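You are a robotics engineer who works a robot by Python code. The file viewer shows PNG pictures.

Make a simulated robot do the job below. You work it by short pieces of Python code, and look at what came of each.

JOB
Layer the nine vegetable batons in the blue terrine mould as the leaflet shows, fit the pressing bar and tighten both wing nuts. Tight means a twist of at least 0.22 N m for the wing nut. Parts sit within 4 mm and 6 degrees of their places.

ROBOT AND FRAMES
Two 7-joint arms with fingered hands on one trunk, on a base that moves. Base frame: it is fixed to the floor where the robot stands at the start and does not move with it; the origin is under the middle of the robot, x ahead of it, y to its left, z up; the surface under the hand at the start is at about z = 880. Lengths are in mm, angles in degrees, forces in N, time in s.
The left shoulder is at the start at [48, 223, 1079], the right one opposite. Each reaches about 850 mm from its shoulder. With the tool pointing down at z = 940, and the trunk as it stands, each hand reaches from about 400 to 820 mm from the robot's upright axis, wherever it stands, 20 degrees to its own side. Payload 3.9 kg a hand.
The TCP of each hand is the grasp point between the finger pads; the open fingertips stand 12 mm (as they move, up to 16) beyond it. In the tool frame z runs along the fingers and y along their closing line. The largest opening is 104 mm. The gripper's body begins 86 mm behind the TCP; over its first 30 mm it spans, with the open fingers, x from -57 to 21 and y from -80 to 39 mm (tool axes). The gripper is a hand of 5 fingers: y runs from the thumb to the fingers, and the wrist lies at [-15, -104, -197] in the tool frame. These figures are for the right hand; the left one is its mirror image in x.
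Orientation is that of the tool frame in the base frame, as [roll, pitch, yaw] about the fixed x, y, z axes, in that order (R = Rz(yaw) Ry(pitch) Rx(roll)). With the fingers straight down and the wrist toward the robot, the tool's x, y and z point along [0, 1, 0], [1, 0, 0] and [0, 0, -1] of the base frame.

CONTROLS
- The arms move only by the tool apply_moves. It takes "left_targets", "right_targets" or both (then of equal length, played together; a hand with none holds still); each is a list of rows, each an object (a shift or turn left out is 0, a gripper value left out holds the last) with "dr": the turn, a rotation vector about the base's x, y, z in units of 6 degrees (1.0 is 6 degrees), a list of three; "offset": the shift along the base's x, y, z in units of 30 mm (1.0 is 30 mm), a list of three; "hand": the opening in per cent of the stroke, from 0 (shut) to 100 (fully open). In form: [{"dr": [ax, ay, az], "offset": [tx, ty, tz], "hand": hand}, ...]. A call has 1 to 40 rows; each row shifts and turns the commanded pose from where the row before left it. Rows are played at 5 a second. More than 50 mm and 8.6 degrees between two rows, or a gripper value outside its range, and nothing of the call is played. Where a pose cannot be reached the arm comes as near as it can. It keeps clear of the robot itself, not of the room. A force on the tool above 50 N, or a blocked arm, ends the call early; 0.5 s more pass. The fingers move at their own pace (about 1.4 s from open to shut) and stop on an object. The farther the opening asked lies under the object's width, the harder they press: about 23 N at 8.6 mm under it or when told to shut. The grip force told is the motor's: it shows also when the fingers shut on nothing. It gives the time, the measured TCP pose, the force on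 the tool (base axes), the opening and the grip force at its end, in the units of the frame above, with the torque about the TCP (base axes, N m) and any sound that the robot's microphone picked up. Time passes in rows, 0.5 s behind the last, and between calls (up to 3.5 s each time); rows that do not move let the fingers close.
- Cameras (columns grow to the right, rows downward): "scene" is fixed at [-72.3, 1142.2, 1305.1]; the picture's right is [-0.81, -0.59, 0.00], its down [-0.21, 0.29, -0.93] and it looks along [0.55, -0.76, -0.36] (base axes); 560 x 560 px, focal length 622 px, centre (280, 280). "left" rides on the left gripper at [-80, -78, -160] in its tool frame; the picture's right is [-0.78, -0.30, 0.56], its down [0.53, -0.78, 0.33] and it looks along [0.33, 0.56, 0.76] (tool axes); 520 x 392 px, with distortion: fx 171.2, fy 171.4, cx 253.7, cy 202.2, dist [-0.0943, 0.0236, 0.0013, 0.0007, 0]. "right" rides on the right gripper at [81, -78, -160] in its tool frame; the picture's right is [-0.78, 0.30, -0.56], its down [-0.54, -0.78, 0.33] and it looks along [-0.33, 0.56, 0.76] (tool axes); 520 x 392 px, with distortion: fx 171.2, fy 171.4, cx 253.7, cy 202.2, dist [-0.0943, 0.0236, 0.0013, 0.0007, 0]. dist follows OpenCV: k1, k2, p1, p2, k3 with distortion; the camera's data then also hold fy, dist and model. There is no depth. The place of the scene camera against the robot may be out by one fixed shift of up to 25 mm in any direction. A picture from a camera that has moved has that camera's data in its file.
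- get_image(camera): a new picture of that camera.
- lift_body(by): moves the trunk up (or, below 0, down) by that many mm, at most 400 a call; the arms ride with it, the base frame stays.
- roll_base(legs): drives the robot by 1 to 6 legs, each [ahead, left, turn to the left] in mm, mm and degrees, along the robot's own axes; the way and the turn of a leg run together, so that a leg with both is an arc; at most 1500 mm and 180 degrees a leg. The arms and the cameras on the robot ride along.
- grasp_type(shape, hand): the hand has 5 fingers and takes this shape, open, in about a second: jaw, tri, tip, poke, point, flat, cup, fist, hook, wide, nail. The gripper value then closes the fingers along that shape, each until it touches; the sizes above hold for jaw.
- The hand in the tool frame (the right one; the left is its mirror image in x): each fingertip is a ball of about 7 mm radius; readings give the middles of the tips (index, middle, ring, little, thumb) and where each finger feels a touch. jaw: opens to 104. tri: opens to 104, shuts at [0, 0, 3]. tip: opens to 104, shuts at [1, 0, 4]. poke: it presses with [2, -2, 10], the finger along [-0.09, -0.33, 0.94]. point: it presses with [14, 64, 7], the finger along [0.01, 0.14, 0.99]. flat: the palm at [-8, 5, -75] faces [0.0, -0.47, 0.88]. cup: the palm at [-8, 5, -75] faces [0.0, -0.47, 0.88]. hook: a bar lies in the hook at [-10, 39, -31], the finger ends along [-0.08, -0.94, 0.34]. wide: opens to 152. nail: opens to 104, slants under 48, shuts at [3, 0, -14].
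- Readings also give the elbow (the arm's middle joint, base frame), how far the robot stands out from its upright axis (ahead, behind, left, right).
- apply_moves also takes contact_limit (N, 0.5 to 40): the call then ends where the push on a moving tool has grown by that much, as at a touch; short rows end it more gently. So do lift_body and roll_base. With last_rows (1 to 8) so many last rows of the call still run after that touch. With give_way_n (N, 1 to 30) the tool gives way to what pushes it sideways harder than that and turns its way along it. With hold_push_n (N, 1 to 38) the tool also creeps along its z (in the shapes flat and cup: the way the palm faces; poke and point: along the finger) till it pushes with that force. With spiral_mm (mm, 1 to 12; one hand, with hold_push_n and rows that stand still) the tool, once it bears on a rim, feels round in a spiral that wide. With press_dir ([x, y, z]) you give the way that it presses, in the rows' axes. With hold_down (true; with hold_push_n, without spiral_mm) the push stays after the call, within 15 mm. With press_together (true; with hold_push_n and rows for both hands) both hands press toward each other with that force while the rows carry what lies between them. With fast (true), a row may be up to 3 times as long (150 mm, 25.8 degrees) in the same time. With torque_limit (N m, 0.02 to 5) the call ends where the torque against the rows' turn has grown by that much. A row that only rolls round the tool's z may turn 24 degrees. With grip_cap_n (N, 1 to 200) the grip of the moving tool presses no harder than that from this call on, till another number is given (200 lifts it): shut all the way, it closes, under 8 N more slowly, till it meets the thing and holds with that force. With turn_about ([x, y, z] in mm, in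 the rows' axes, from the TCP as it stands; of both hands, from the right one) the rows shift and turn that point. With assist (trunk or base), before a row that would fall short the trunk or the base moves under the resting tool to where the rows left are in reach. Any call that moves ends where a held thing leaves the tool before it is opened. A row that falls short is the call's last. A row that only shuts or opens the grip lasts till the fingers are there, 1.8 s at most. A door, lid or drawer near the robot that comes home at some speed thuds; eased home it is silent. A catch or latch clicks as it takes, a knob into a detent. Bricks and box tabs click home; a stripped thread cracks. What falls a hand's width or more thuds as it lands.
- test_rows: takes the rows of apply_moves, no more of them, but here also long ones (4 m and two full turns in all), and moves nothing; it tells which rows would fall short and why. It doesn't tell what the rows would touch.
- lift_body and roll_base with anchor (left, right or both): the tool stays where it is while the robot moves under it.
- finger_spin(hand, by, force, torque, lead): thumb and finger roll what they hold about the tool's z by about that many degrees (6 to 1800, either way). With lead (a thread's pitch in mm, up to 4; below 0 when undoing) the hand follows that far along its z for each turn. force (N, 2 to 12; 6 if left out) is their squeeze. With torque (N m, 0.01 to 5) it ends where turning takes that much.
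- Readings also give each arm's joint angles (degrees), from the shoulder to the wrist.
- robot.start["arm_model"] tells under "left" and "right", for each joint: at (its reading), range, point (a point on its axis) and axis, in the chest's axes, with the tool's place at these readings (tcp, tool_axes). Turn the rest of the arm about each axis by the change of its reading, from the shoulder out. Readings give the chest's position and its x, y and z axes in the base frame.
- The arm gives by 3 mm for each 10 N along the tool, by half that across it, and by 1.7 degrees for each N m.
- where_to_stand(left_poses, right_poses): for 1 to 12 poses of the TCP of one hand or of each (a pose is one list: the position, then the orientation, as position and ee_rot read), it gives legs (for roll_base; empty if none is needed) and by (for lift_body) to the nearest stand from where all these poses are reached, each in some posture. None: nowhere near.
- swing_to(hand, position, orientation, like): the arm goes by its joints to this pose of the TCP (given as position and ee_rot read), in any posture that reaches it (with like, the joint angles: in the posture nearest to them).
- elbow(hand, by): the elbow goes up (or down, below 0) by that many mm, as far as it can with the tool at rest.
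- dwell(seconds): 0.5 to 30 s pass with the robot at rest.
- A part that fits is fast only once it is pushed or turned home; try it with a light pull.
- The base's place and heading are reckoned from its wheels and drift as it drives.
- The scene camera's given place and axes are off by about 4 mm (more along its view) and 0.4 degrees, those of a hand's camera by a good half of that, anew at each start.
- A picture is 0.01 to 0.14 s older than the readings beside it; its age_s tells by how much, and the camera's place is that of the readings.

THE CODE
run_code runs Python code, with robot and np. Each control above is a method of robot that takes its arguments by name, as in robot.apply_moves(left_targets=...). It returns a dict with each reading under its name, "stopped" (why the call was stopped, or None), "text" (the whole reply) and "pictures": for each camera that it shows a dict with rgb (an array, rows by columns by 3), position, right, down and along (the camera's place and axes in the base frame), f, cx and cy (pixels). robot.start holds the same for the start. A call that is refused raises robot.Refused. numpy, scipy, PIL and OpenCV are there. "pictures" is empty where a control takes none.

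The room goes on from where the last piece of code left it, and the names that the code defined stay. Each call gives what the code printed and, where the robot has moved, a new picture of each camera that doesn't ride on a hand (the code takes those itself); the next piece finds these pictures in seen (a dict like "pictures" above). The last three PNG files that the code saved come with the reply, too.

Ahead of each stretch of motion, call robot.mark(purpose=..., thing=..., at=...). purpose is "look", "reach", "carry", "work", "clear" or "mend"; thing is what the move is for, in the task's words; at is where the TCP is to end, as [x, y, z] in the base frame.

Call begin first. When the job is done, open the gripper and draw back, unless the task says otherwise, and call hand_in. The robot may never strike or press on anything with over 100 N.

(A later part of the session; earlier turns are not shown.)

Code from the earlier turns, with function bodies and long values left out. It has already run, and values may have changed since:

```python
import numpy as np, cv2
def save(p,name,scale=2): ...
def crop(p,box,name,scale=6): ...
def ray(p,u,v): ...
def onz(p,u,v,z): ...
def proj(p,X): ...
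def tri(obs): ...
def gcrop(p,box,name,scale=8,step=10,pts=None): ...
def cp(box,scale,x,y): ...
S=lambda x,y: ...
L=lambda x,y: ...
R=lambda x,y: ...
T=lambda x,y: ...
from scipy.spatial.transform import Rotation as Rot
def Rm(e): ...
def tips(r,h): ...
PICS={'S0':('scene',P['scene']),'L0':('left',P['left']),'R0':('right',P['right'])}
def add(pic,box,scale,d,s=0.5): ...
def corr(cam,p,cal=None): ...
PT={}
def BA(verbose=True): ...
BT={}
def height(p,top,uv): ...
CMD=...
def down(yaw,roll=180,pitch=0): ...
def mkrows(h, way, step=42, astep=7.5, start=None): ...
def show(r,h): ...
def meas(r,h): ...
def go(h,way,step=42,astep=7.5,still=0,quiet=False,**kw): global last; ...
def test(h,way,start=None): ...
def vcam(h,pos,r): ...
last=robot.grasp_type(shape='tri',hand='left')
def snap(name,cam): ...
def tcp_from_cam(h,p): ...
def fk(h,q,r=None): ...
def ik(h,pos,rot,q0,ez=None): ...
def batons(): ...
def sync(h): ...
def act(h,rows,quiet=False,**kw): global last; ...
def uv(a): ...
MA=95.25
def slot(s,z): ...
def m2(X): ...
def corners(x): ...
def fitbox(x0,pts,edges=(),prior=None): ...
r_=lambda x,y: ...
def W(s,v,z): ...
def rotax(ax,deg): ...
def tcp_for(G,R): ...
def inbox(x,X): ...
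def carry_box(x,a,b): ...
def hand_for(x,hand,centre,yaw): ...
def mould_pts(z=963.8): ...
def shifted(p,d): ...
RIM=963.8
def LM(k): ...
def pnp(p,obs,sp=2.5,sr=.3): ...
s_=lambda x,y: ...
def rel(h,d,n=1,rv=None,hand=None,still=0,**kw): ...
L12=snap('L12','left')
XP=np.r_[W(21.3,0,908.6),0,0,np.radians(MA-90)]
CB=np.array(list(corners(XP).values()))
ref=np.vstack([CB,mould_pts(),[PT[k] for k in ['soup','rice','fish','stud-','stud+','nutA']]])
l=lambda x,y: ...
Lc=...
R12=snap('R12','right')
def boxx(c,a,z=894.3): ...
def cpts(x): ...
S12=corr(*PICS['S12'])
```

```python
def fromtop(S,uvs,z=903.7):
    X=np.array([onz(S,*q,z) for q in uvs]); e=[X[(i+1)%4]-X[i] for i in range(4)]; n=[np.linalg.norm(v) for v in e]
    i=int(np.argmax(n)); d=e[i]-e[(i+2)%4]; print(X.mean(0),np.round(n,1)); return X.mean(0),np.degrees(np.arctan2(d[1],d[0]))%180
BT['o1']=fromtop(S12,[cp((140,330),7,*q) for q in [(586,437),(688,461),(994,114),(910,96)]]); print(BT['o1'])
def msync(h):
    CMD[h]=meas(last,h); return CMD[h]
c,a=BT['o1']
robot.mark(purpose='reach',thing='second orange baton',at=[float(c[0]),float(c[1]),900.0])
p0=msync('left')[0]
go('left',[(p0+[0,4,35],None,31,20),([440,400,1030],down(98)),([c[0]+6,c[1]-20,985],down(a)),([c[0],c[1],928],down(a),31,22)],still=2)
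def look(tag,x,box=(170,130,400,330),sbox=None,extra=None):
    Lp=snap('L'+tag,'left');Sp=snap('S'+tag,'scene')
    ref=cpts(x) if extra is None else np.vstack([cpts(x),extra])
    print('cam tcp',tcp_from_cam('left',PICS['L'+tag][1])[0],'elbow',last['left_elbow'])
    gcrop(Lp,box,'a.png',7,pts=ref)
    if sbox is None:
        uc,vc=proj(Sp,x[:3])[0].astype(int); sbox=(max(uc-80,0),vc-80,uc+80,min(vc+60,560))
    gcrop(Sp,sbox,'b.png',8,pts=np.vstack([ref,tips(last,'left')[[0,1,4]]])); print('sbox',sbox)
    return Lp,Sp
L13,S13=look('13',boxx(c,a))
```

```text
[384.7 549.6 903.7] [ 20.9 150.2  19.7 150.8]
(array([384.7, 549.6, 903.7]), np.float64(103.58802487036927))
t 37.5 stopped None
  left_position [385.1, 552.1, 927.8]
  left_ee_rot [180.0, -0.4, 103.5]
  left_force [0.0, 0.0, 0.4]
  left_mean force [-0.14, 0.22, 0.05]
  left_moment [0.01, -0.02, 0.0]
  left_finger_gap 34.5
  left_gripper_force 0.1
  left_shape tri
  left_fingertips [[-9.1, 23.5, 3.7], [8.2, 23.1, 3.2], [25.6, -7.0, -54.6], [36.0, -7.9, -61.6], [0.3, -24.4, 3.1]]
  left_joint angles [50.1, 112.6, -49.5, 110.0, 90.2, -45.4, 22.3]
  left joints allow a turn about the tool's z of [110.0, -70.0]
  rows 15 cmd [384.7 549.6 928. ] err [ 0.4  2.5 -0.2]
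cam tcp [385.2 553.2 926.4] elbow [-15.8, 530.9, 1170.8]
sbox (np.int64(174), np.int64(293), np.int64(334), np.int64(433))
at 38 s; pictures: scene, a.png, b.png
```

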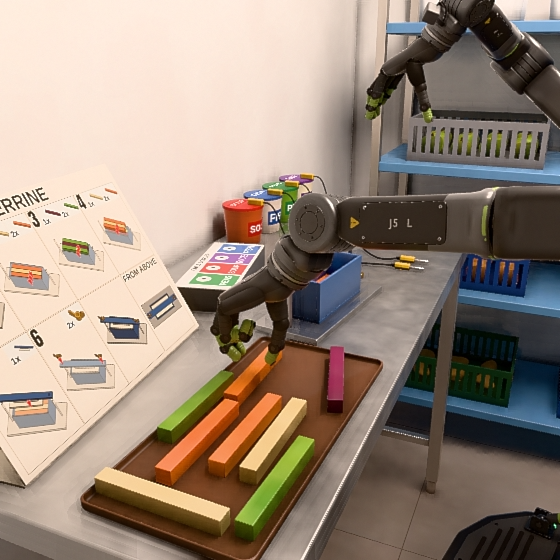

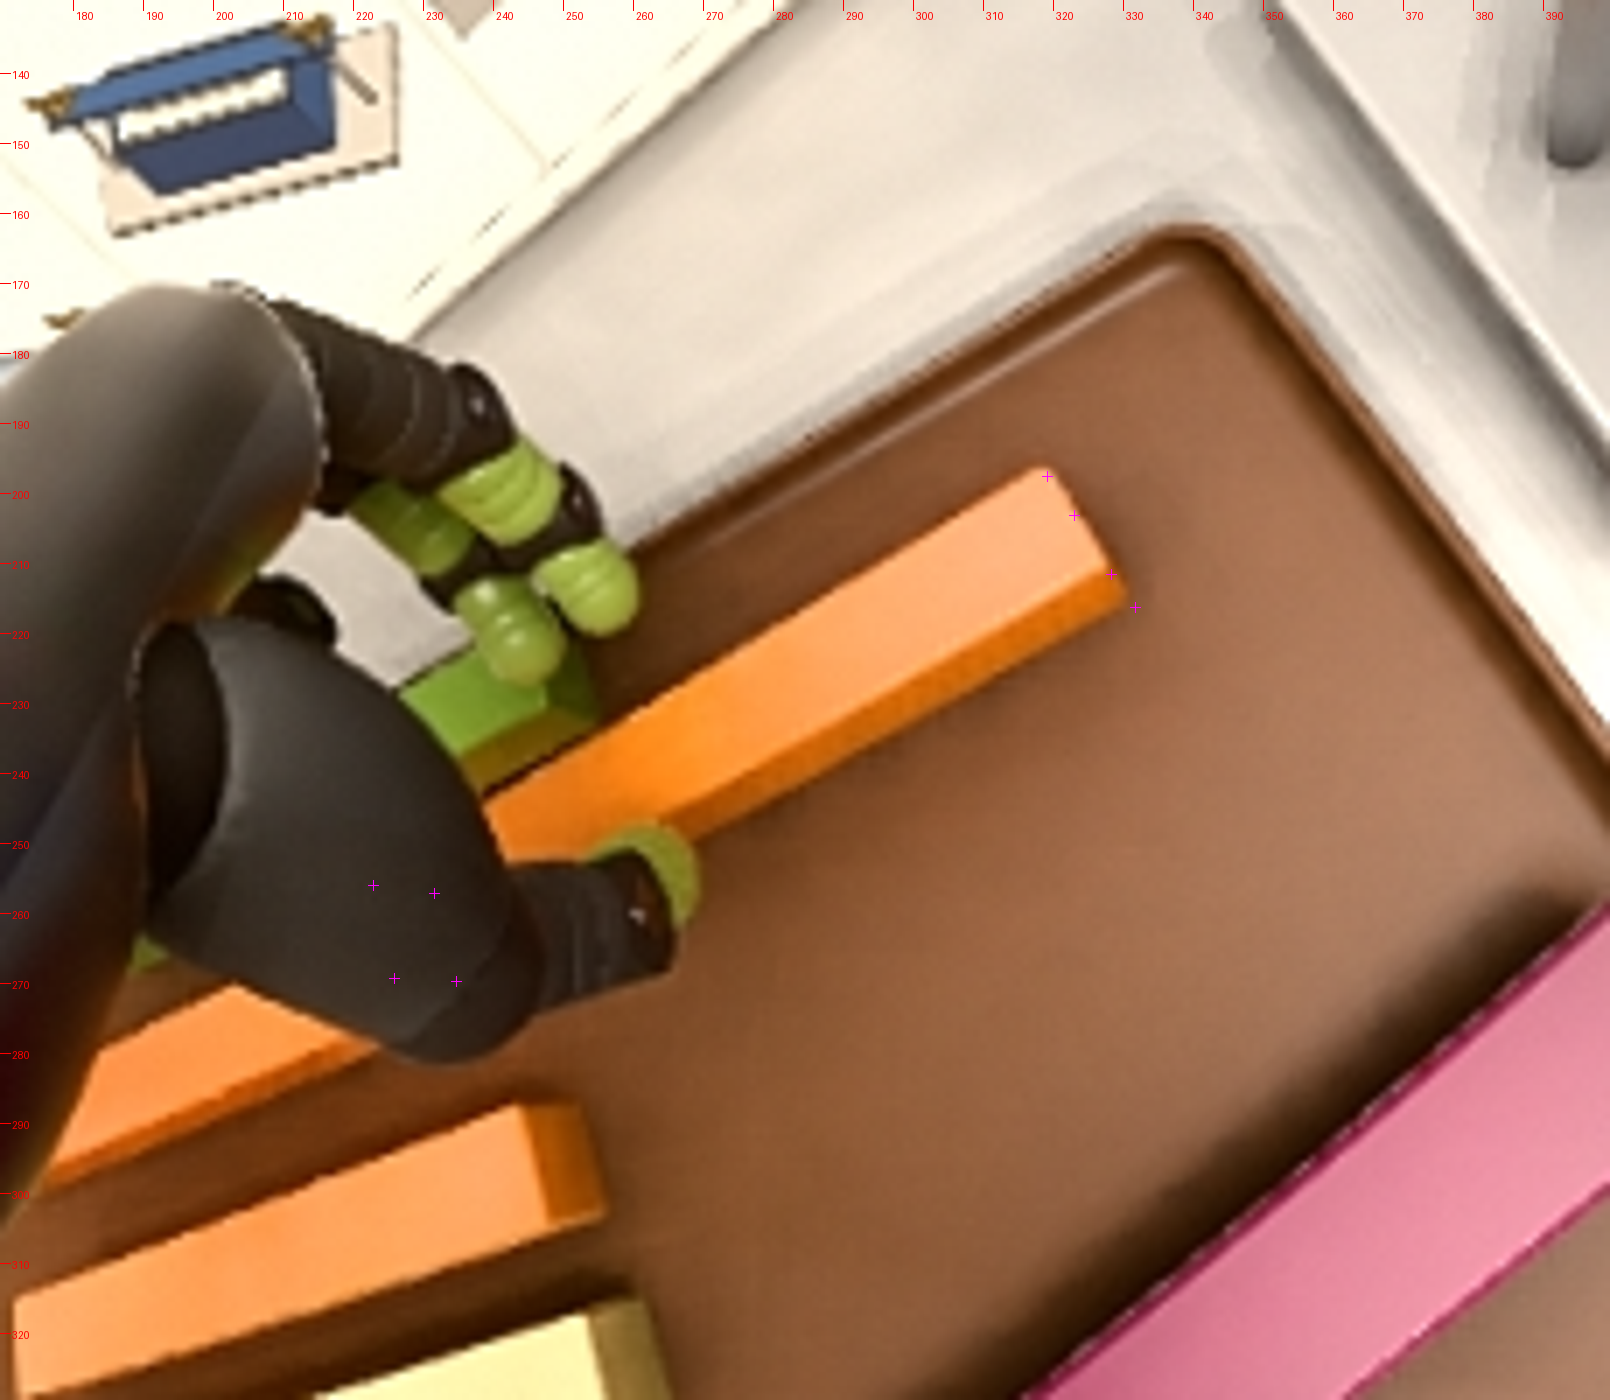

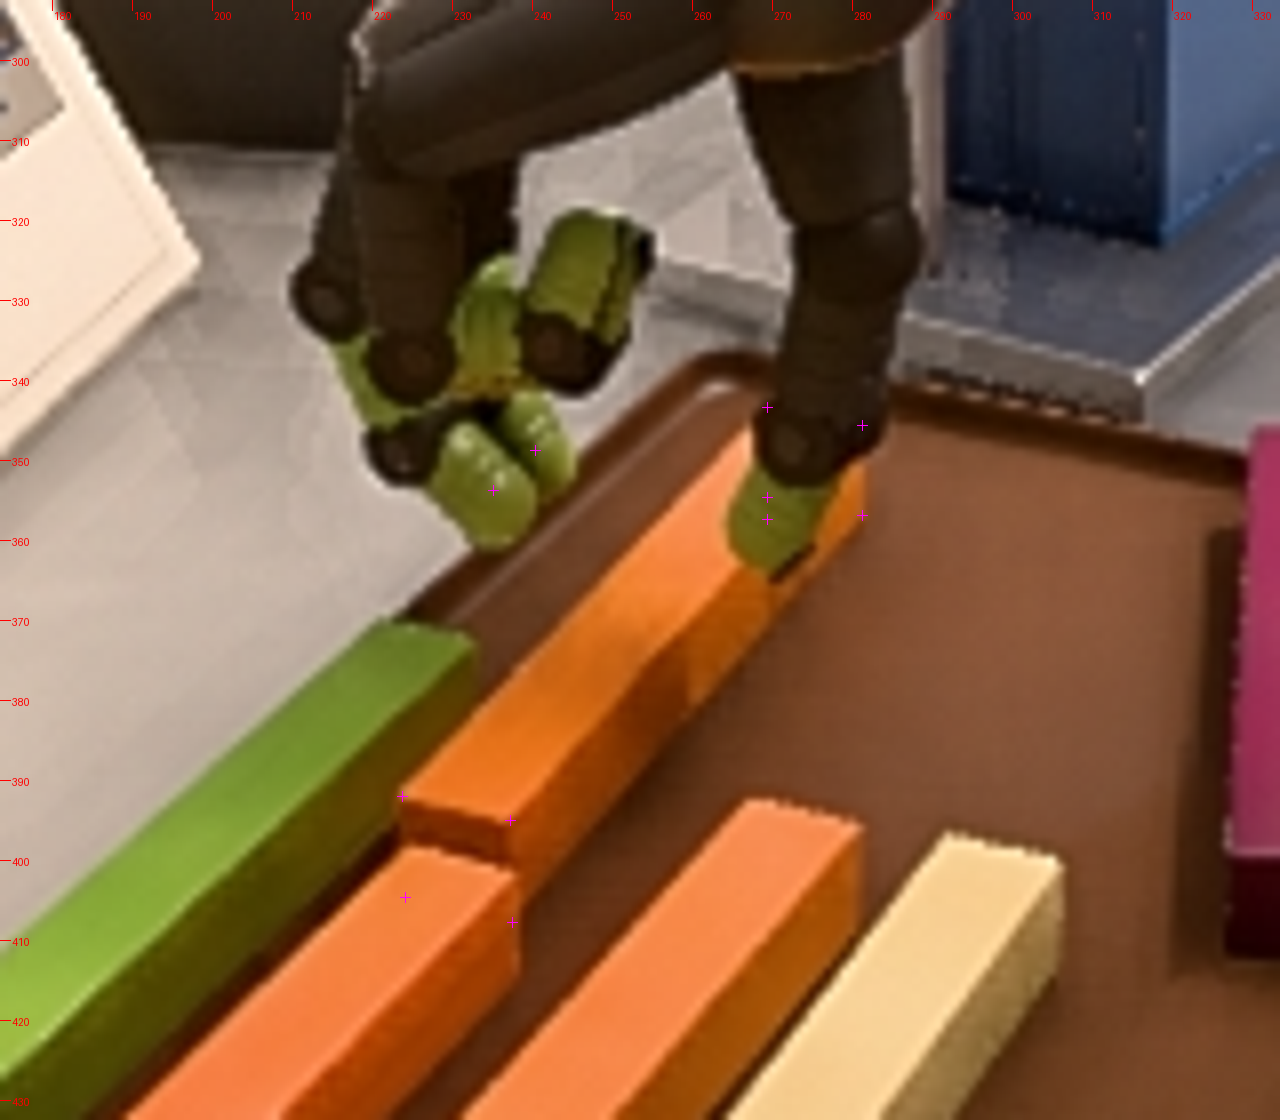

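```python
msync('left')
go('left',[([c[0],c[1],900],down(a),29,10)],contact_limit=5,quiet=True); print(last['stopped'],last['left_position'])
assert last['stopped'] is None
act('left',[{'hand':0}],grip_cap_n=15)
HG=msync('left'); XG=boxx(c,a); print(inbox(XG,HG[0]))
L14,S14=look('14',XG)
```

```text
None [384.7, 550.6, 899.8]
t 40.1 stopped None
  left_position [384.9, 550.3, 899.6]
  left_ee_rot [179.8, 0.2, 103.6]
  left_force [-0.1, 0.1, 0.4]
  left_mean force [0.22, 0.19, 0.11]
  left_moment [0.0, -0.03, 0.0]
  left_finger_gap 14.8
  left_gripper_force 14.7
  left_shape tri
  left_fingertips [[-9.1, 13.0, 4.1], [9.1, 13.4, 4.3], [24.4, -7.3, -57.2], [36.6, -7.9, -63.0], [-0.1, -17.3, 3.0]]
  left_touch [[-8.6, 7.8, 4.9], [9.0, 9.4, 4.1], None, None, [-0.4, -11.9, 3.1]]
  left_joint angles [49.1, 112.0, -53.5, 110.9, 86.9, -40.5, 24.9]
  left joints allow a turn about the tool's z of [120.0, -80.0]
[0.4 0.7 5.3]
cam tcp [383.2 550.6 898.4] elbow [-17.4, 534.1, 1170.3]
sbox (np.int64(174), np.int64(293), np.int64(334), np.int64(433))
at 40 s; pictures: scene, a.png, b.png
```

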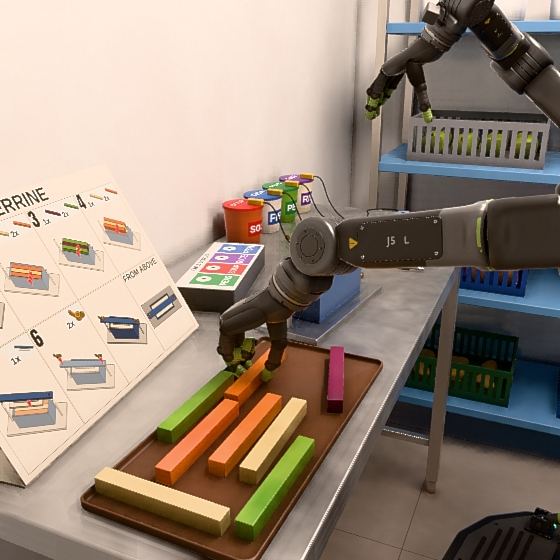

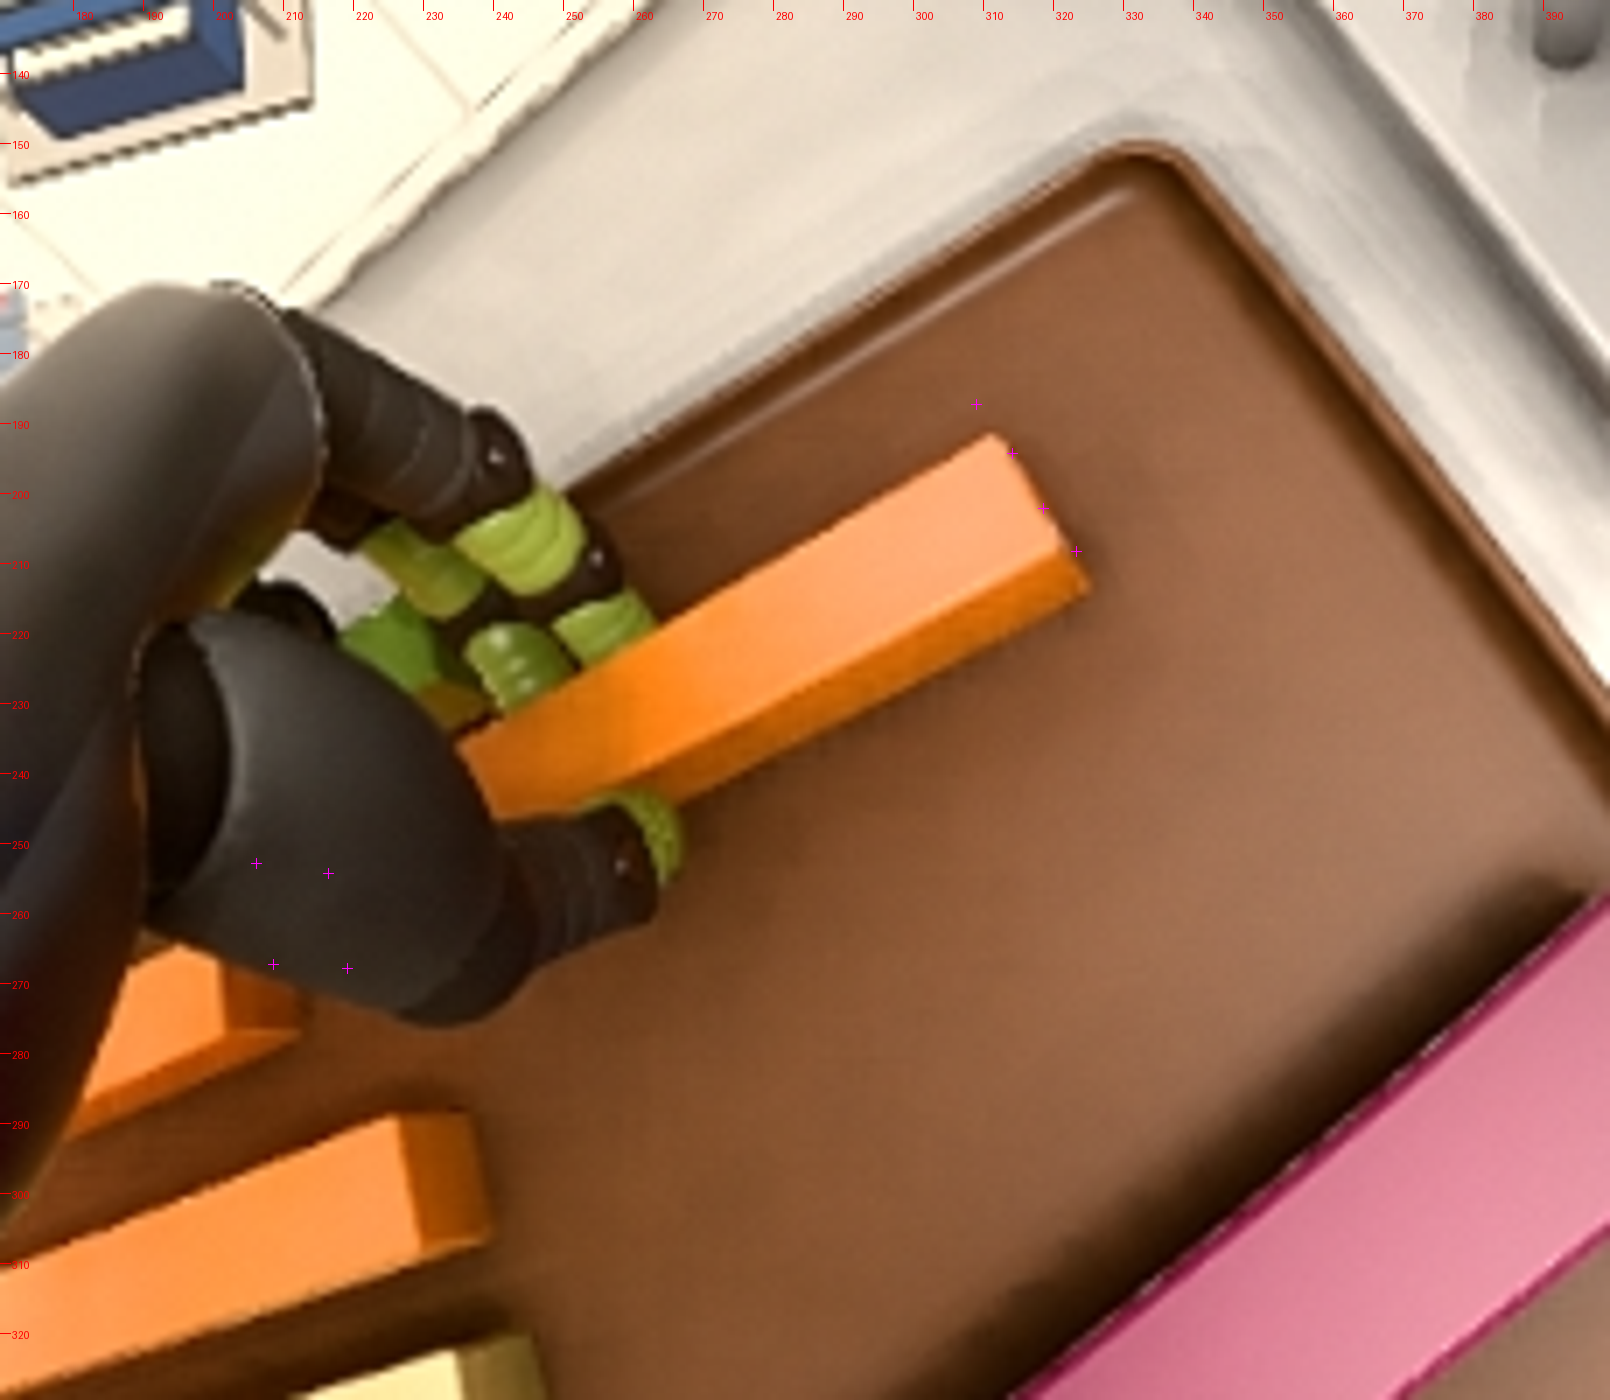

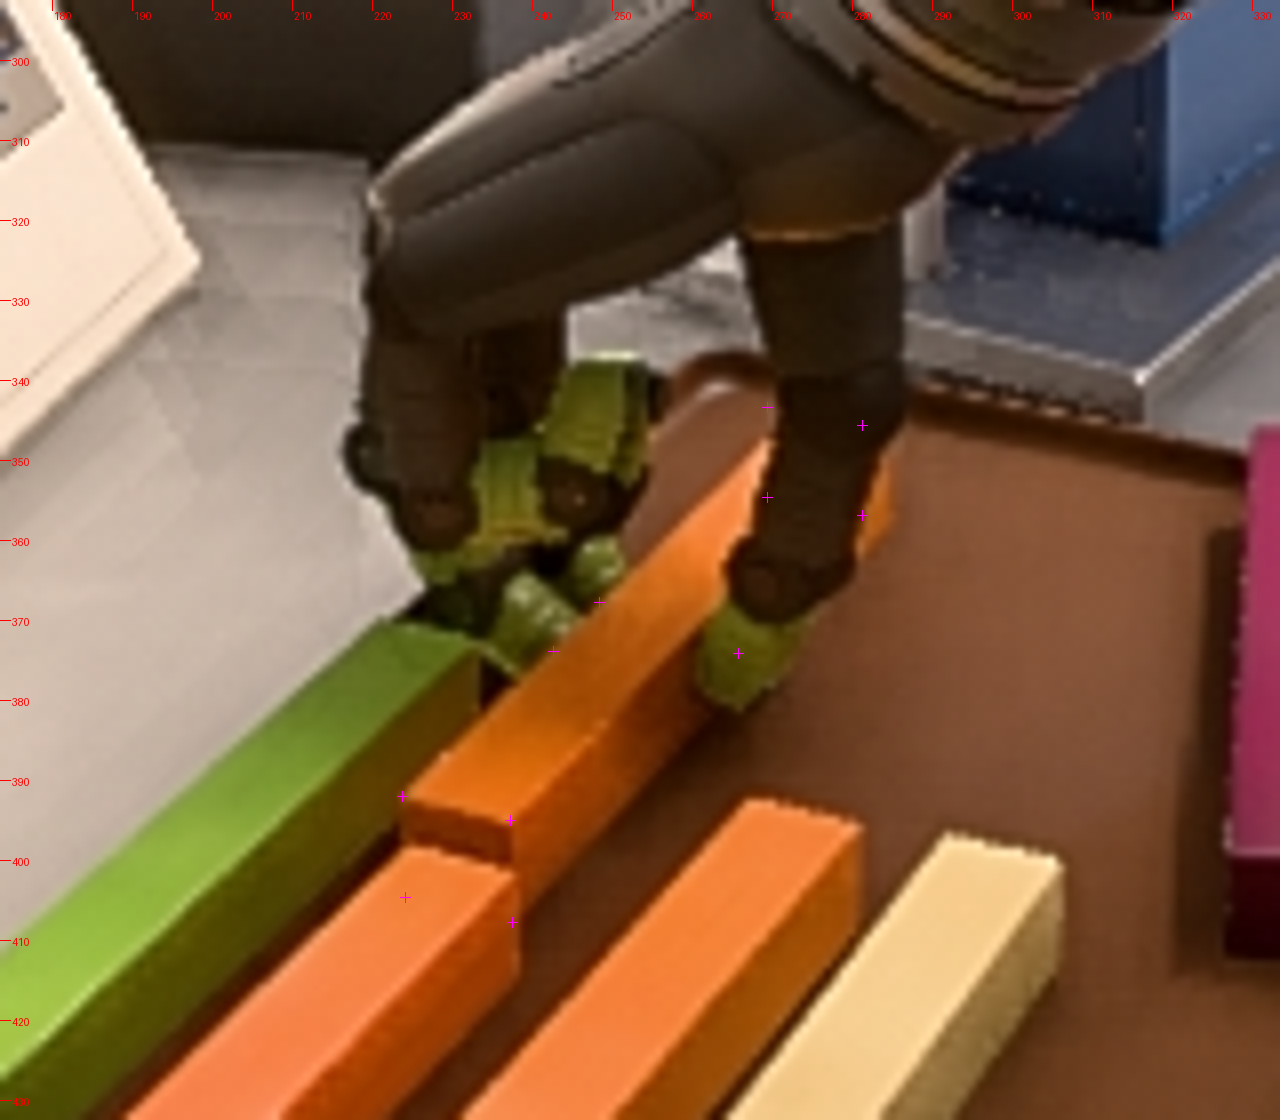

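```python
robot.mark(purpose='carry',thing='second orange baton',at=W(-20,0,978).tolist())
def carry(s,yaw=MA,z=990):
    p0=msync('left')[0]
    go('left',[(p0+[0,0,45],None,None,23),(W(-30,190,1030),down(yaw+2),None,38),(W(s-2,35,1034),down(yaw),None,38),(W(s,0,z),down(yaw),None,20)],still=2)
carry(-19.5,MA+2)
h2=meas(last,'left'); XP=carry_box(XG,HG,h2)
LAND=np.vstack([mould_pts(),[PT[k] for k in ['soup','rice','fish','stud-','stud+']]])
L15,S15=look('15',XP,box=(170,90,410,310),sbox=(260,205,400,310),extra=LAND)
```

```text
t 43.5 stopped None
  left_position [426.4, 270.0, 988.2]
  left_ee_rot [-179.9, 0.1, 97.4]
  left_force [-0.3, 0.1, -0.7]
  left_mean force [-0.1, -0.5, -0.98]
  left_moment [0.01, 0.02, -0.01]
  left_finger_gap 13.4
  left_gripper_force 14.9
  left_shape tri
  left_fingertips [[-9.1, 13.0, 4.1], [9.1, 13.4, 4.3], [24.9, -6.0, -65.5], [36.6, -5.9, -69.8], [-0.2, -16.6, 4.0]]
  left_touch [[-9.2, 7.7, 3.7], [8.8, 9.2, 4.3], None, None, [-0.1, -10.8, 2.9]]
  left_joint angles [-7.1, 128.1, 24.0, 131.4, 84.3, -54.3, 74.4]
  left joints allow a turn about the tool's z of [220.0, -110.0]
  rows 16 cmd [427.9 275.2 990. ] err [-1.5 -5.2 -1.8]
cam tcp [425.7 271.5 987.6] elbow [116.8, 475.4, 1280.9]
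sbox (260, 205, 400, 310)
at 44 s; pictures: scene, a.png, b.png
```

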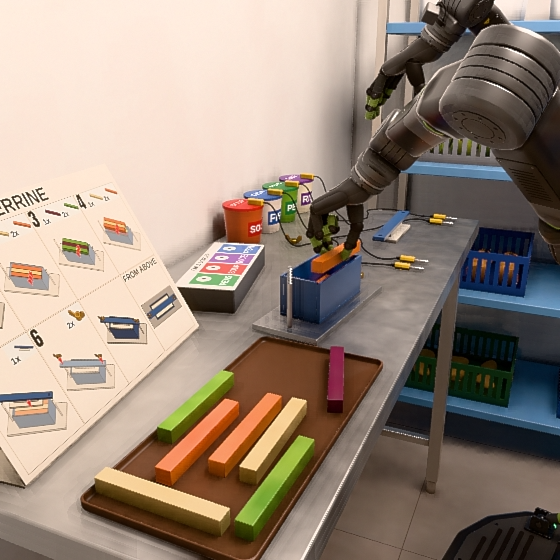

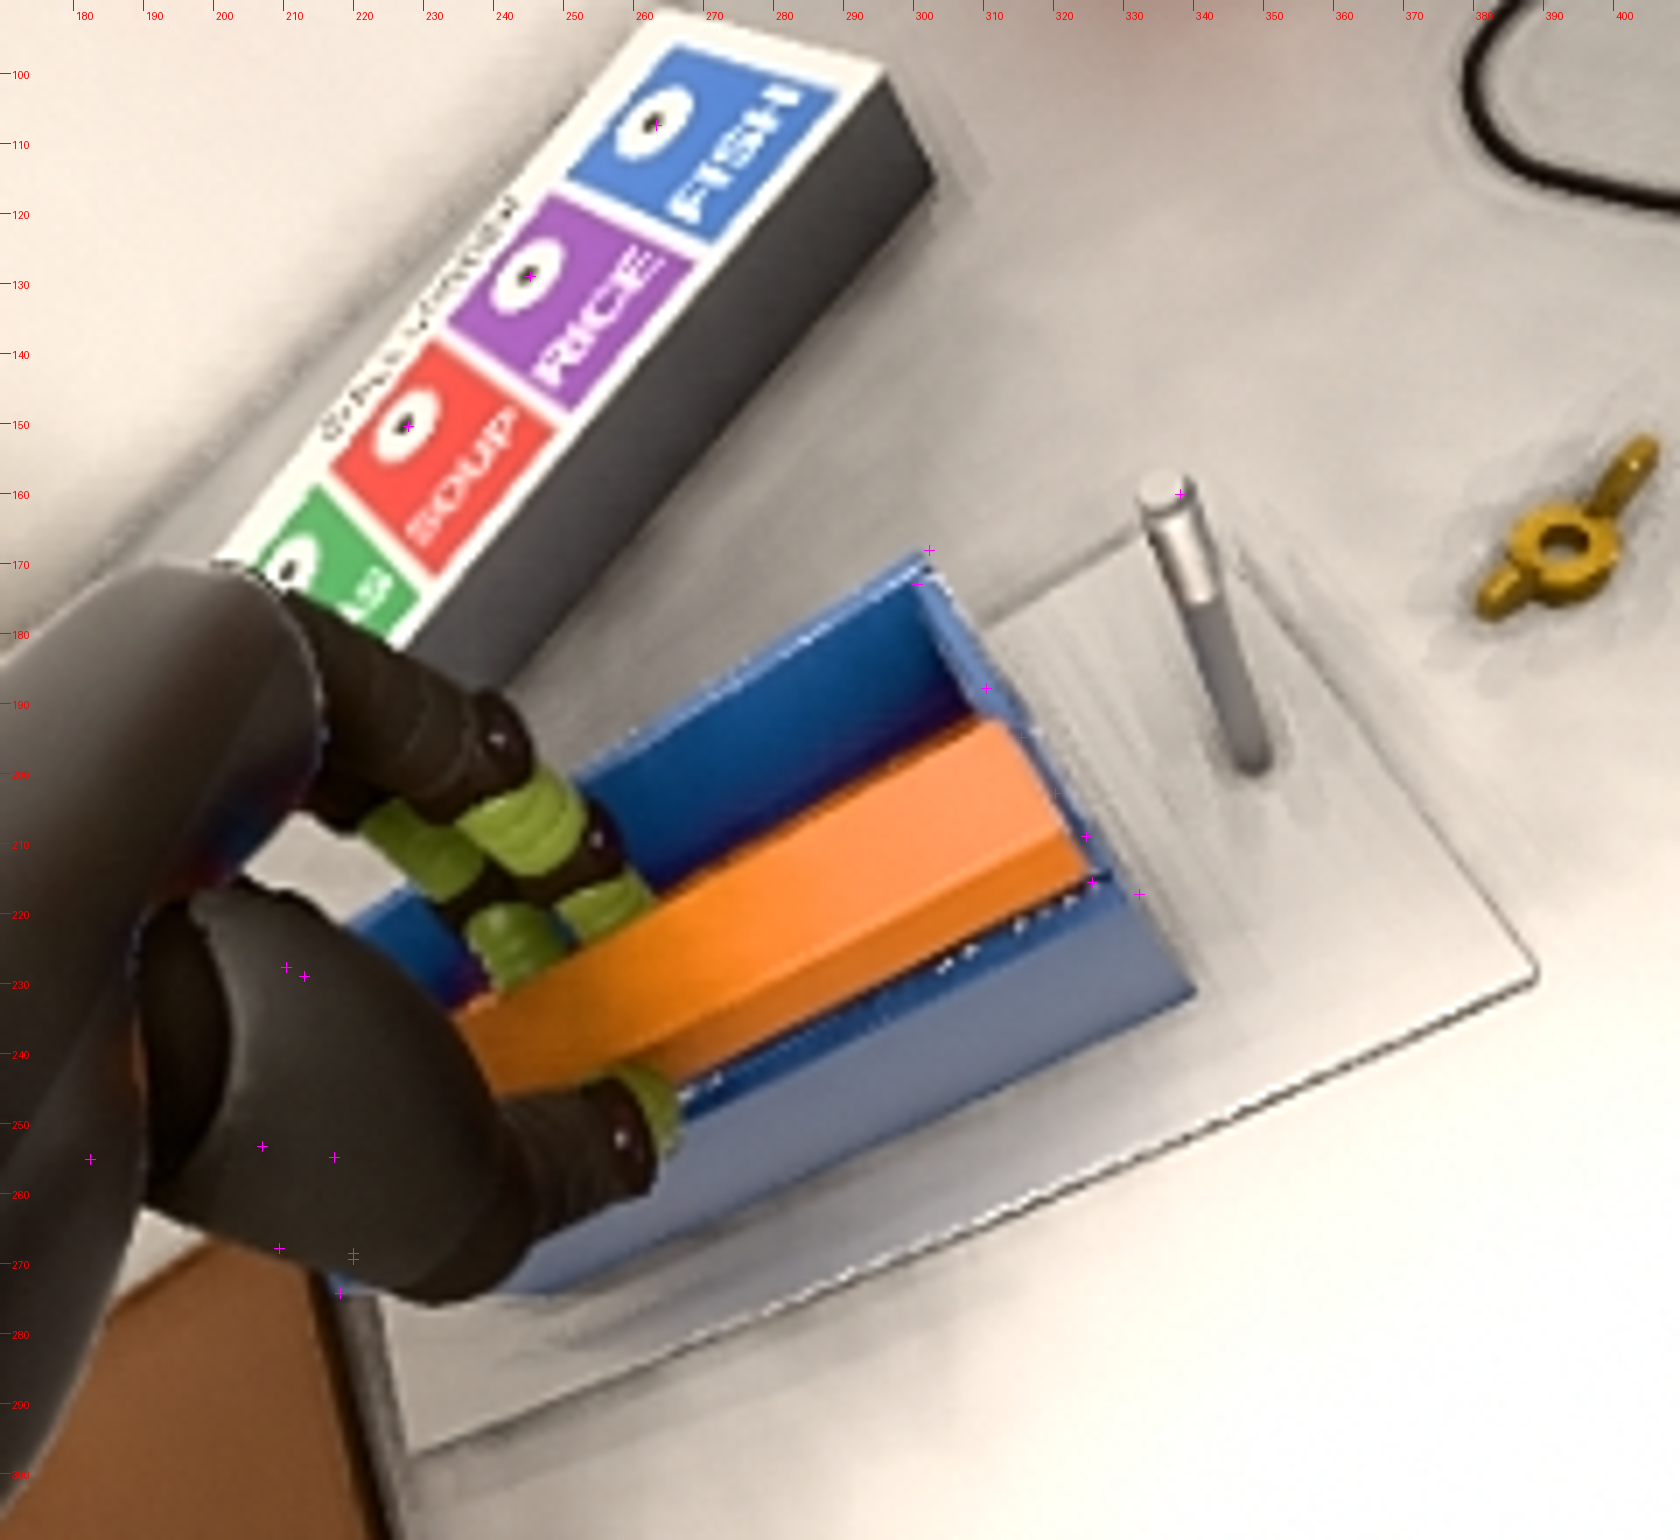

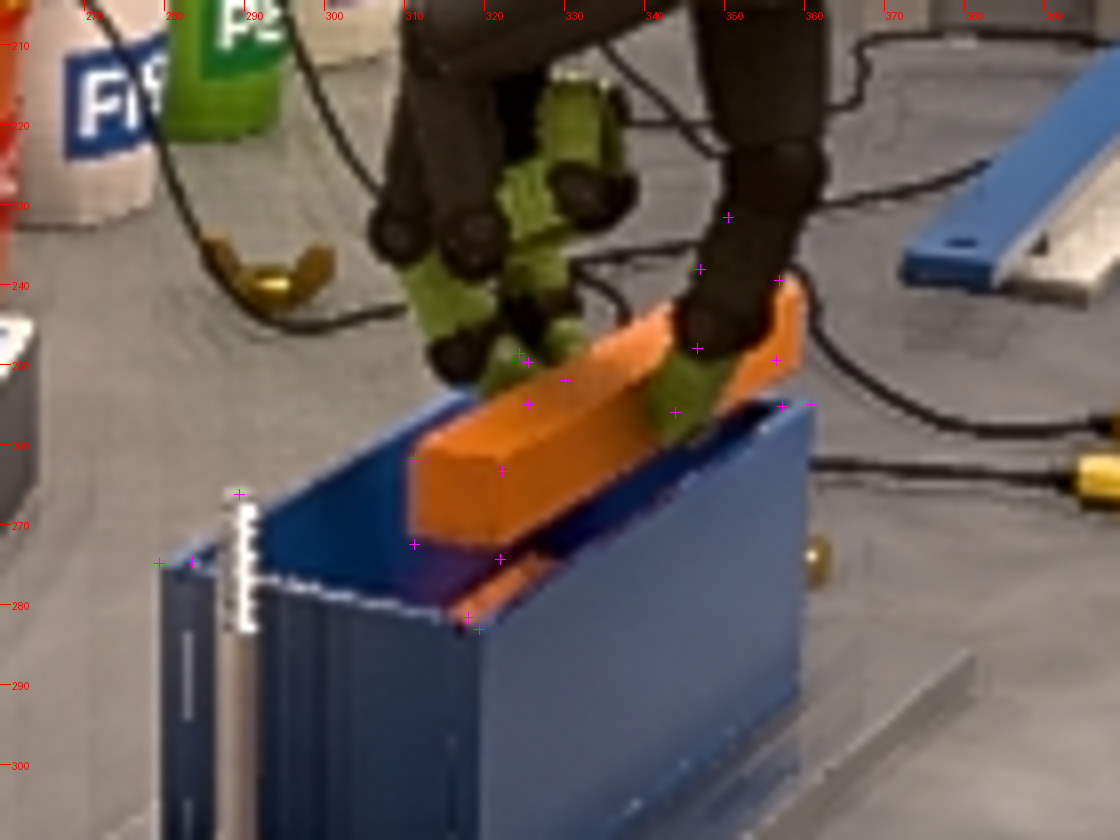

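```python
l=lambda x,y:cp((170,90),7,x,y); s_=lambda x,y:cp((260,205),8,x,y)
DIM=np.array([19.4,150,18.8])
Lc=pnp(L15,[((37,-83,RIM),l(920,546)),((-37,-83,RIM),l(1125,897)),((-37,-83,891),l(1197,992)),('stud-',l(1165,492)),('fish',l(654,123)),('rice',l(528,276)),('soup',l(406,424)),('peas',l(289,571))])
XB=fitbox(XP,[(Lc,(1,-1,1),l(997,716)),(Lc,(-1,-1,1),l(1064,828)),(Lc,(-1,-1,-1),l(1092,870)),(S15,(1,1,1),s_(408,449)),(S15,(-1,1,1),s_(505,457)),(S15,(-1,1,-1),s_(506,546)),(S15,(1,1,-1),s_(410,537)),(S15,(-1,-1,1),s_(803,280)),(S15,(-1,-1,-1),s_(803,365))],
 [(Lc,(1,1,1),(1,-1,1),l(660,900)),(Lc,(1,1,1),(1,-1,1),l(455,1020)),(Lc,(-1,1,1),(-1,-1,1),l(620,1062)),(Lc,(-1,1,-1),(-1,-1,-1),l(680,1085))])
def desc(x): 
    e=Rot.from_rotvec(x[3:]).as_euler('yxz',degrees=True); print('s,v,z',m2(x[:3]),'roll,pitch,yaw err',np.round([e[0],e[1],e[2]+90-MA],1))
desc(XB); print(m2(h2[0]))
```

```text
pnp [-1.  -2.1 -1.5] [ 0.1 -0.1  0.2] res [-0.1  0.4  0.1 -0.4 -0.  -0.1  0.2  0.2 -0.   0.1 -0.1 -0.2 -0.1  0.1
 -0.2  0.1]
res [ 0.1 -0.2 -0.4 -0.2  0.1  0.3  0.9 -0.3 -0.5  0.3 -0.6  0.3  0.7 -0.2
  0.2  0.4  0.  -0.2 -0.7 -0.1  0.6  0.5]
s,v,z [-24.8  -6.1 984. ] roll,pitch,yaw err [ 2.2  0.9 -0.3]
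[-21.5  -5.1 988.2]
at 44 s; pictures: none, as the robot has not moved
```

```python
def correct(x,s,z,n=3,**kw):
    h0=meas(last,'left'); tgt=hand_for(x,h0,W(s,0,z),MA)
    d=tgt[0]-h0[0]; rv=np.degrees((tgt[1]*h0[1].inv()).as_rotvec())
    rows=[{'offset':(np.array([d[0],d[1],d[2]*.25])/30).tolist(),'dr':(rv/6).tolist()},{'offset':[0,0,d[2]*.25/30]},{'offset':[0,0,d[2]*.25/30]},{'offset':[0,0,d[2]*.25/30]},{'offset':[0,0,0]}]
    act('left',rows,contact_limit=2.5,**kw); print(m2(meas(last,'left')[0]),'aim',m2(tgt[0]))
    return np.r_[W(s,0,z),0,0,np.radians(MA-90)]
XP=correct(XB,-21.3,972.8)
def look2(tag,x,box=(170,90,410,310),sbox=(275,225,385,300)):
    Lp=snap('L'+tag,'left');Sp=snap('S'+tag,'scene'); ref=np.vstack([cpts(x),LAND])
    gcrop(Lp,box,'a.png',7,pts=ref); gcrop(Sp,sbox,'b.png',13,pts=ref); return Lp,Sp
L16,S16=look2('16',XP)
```

```text
t 44.8 stopped None
  left_position [431.1, 277.9, 976.7]
  left_ee_rot [177.8, 0.7, 97.7]
  left_force [0.2, 0.0, -1.5]
  left_moment [0.0, -0.04, 0.01]
  left_finger_gap 13.4
  left_gripper_force 15.5
  left_shape tri
  left_fingertips [[-9.1, 13.0, 4.1], [9.1, 13.4, 4.3], [24.9, -6.0, -65.5], [36.6, -5.9, -69.8], [-0.2, -16.6, 4.0]]
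  left_touch [[-8.8, 8.2, 4.2], [9.3, 9.5, 4.1], None, None, [-0.2, -10.4, 3.6]]
  left_joint angles [-7.5, 125.7, 21.8, 132.7, 77.7, -53.2, 77.5]
  left joints allow a turn about the tool's z of [220.0, -110.0]
[-16.    2.4 976.7] aim [-18.1   1.2 977.1]
at 45 s; pictures: scene, a.png, b.png
```

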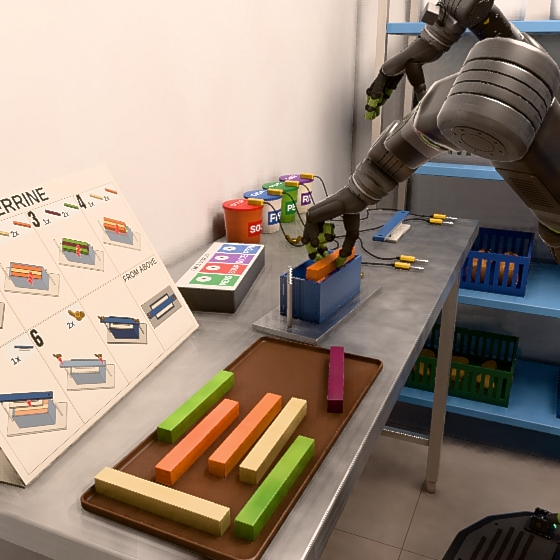

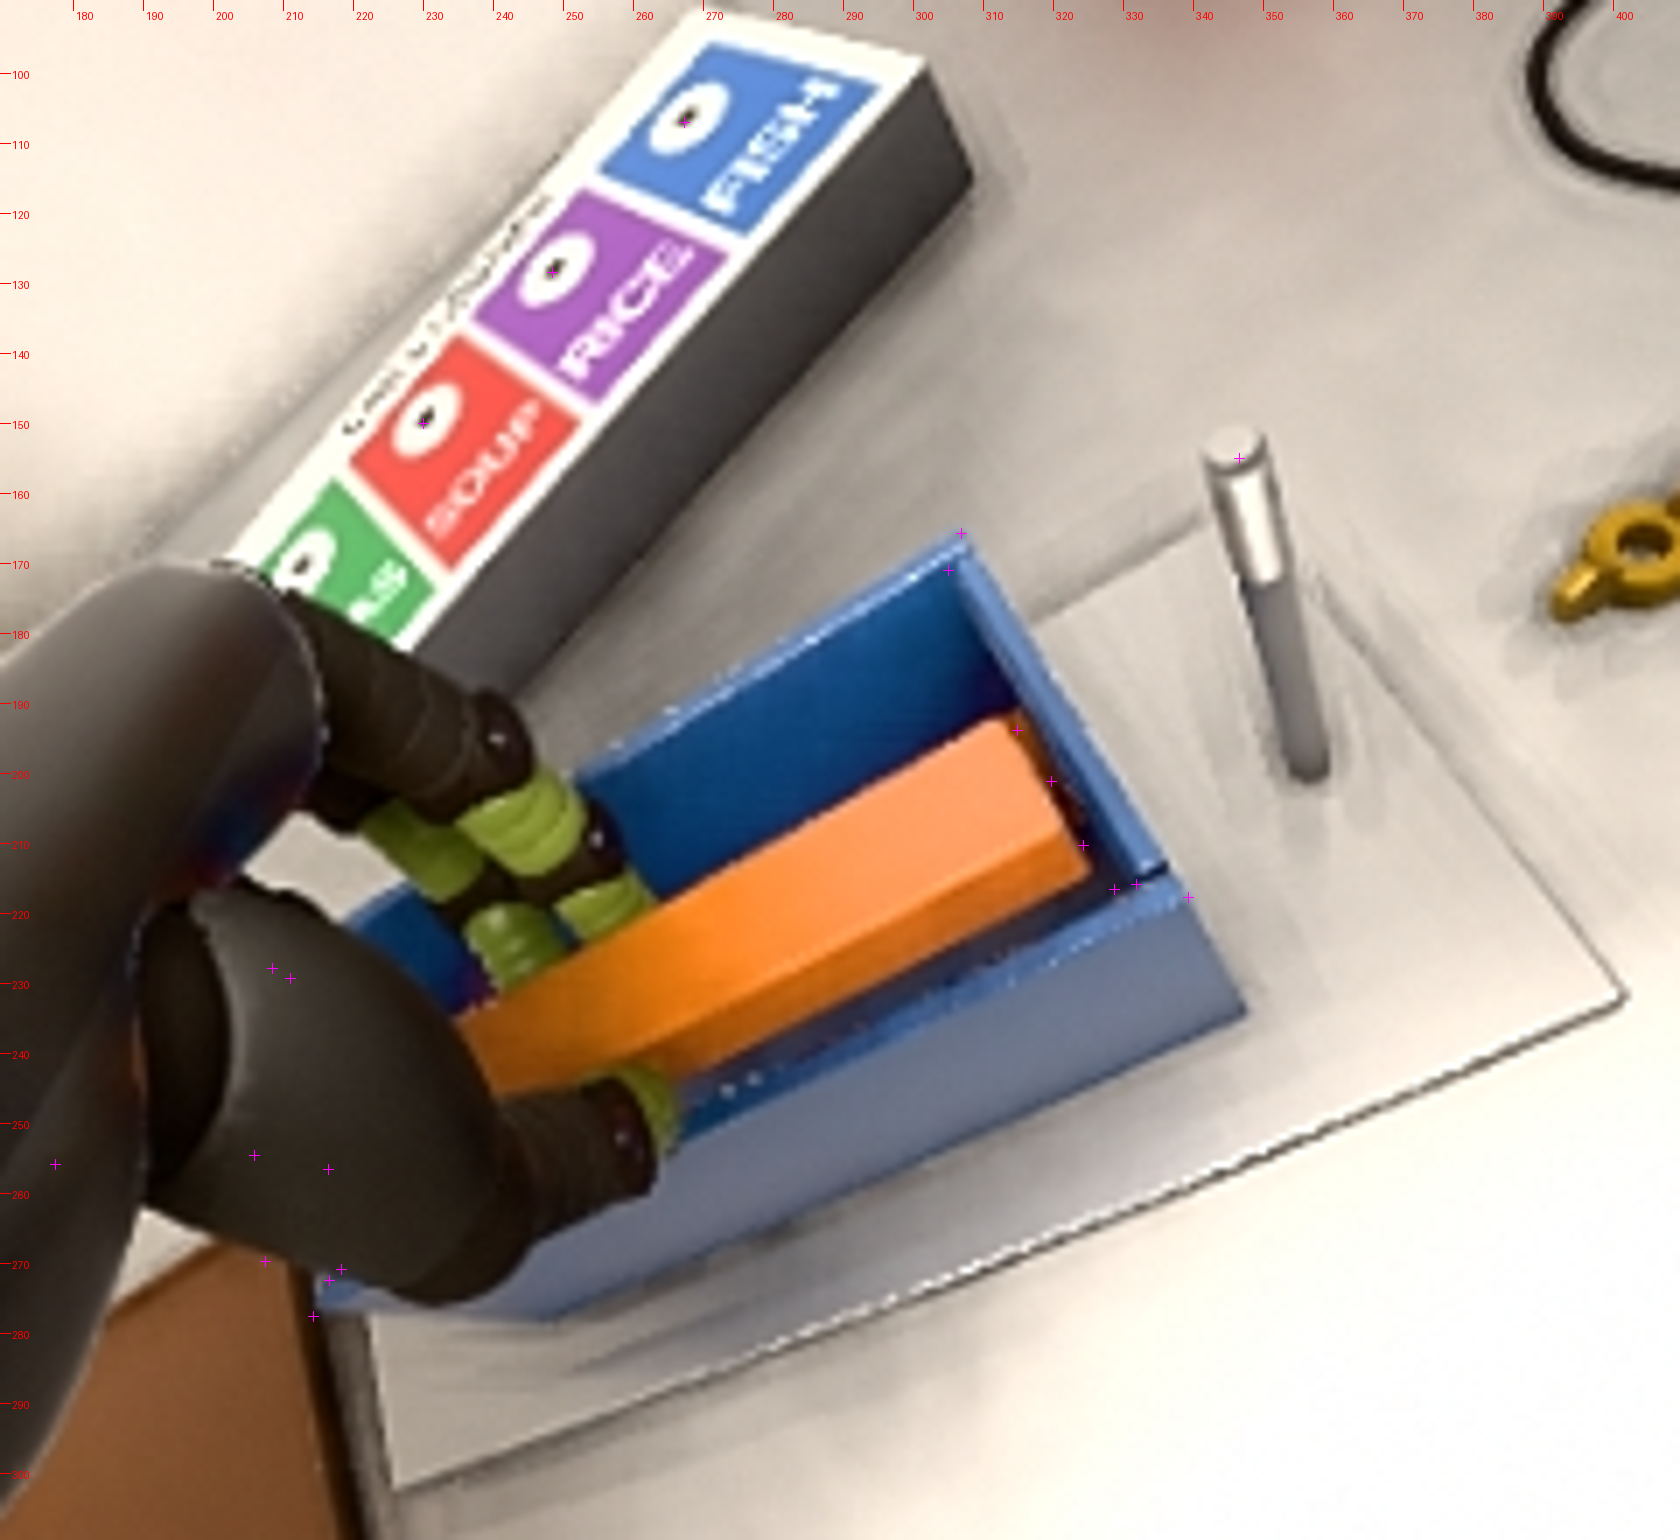

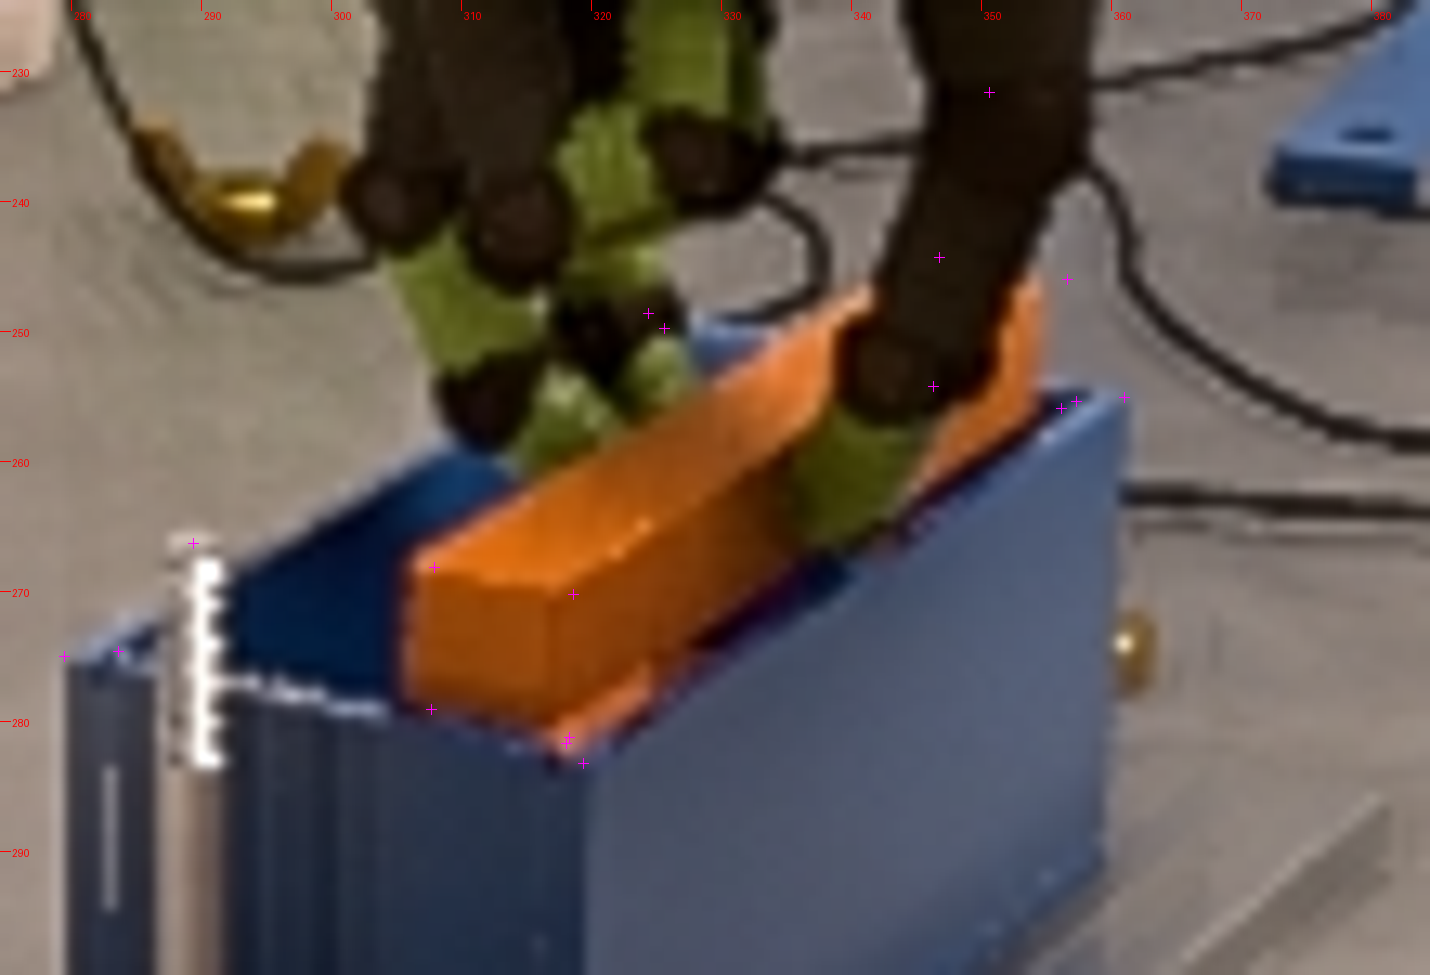

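```python
l=lambda x,y:cp((170,90),7,x,y); s_=lambda x,y:cp((275,225),13,x,y)
Lc=pnp(L16,[((37,-83,RIM),l(960,531)),((-37,-83,RIM),l(1186,895)),((-37,-83,891),l(1248,1013)),((-37,83,RIM),l(314,1310)),('stud-',l(1234,445)),('fish',l(688,117)),('rice',l(555,268)),('soup',l(426,418)),('peas',l(301,565))])
INH=[(1,-1,1),l(997,716),(-1,-1,1),l(1064,828),(-1,-1,-1),l(1092,870)]
XB=fitbox(XP,[(Lc,(1,-1,1),l(997,716)),(Lc,(-1,-1,1),l(1064,828)),(Lc,(-1,-1,-1),l(1092,870)),(S16,(1,1,1),s_(408,565)),(S16,(-1,1,1),s_(550,590)),(S16,(-1,1,-1),s_(548,733)),(S16,(1,1,-1),s_(402,708)),(S16,(-1,-1,1),s_(1045,280)),(S16,(-1,-1,-1),s_(1040,400))],
 [(Lc,(1,1,1),(1,-1,1),l(660,900)),(Lc,(1,1,1),(1,-1,1),l(455,1020)),(Lc,(-1,1,1),(-1,-1,1),l(620,1062)),(Lc,(-1,1,-1),(-1,-1,-1),l(680,1085))])
desc(XB)
print('near wall inner edge',[m2(onz(Lc,*l(*q),RIM)) for q in [(1135,880),(900,990),(700,1085)]])
```

```text
pnp [-0.8 -0.8 -0.8] [ 0.2 -0.   0.2] res [ 0.1 -0.4 -0.1 -0.4  0.3 -0.2 -0.3 -0.2  0.3  0.9 -0.1  0.  -0.1  0.
 -0.1  0.1 -0.1  0.3]
res [-0.  -0.3 -0.4 -0.   0.2  0.3  0.3 -0.1  0.   0.2 -0.2  0.2  0.4 -0.2
  0.2 -0.2  0.   0.4 -0.6 -0.   0.5  0.6]
s,v,z [-18.7   1.2 973.2] roll,pitch,yaw err [-0.8 -0.1 -0.1]
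near wall inner edge [array([-32.2, -78.1, 963.8]), array([-31. , -41.3, 963.8]), array([-30.4,  -5.5, 963.8])]
at 45 s; pictures: none, as the robot has not moved
```

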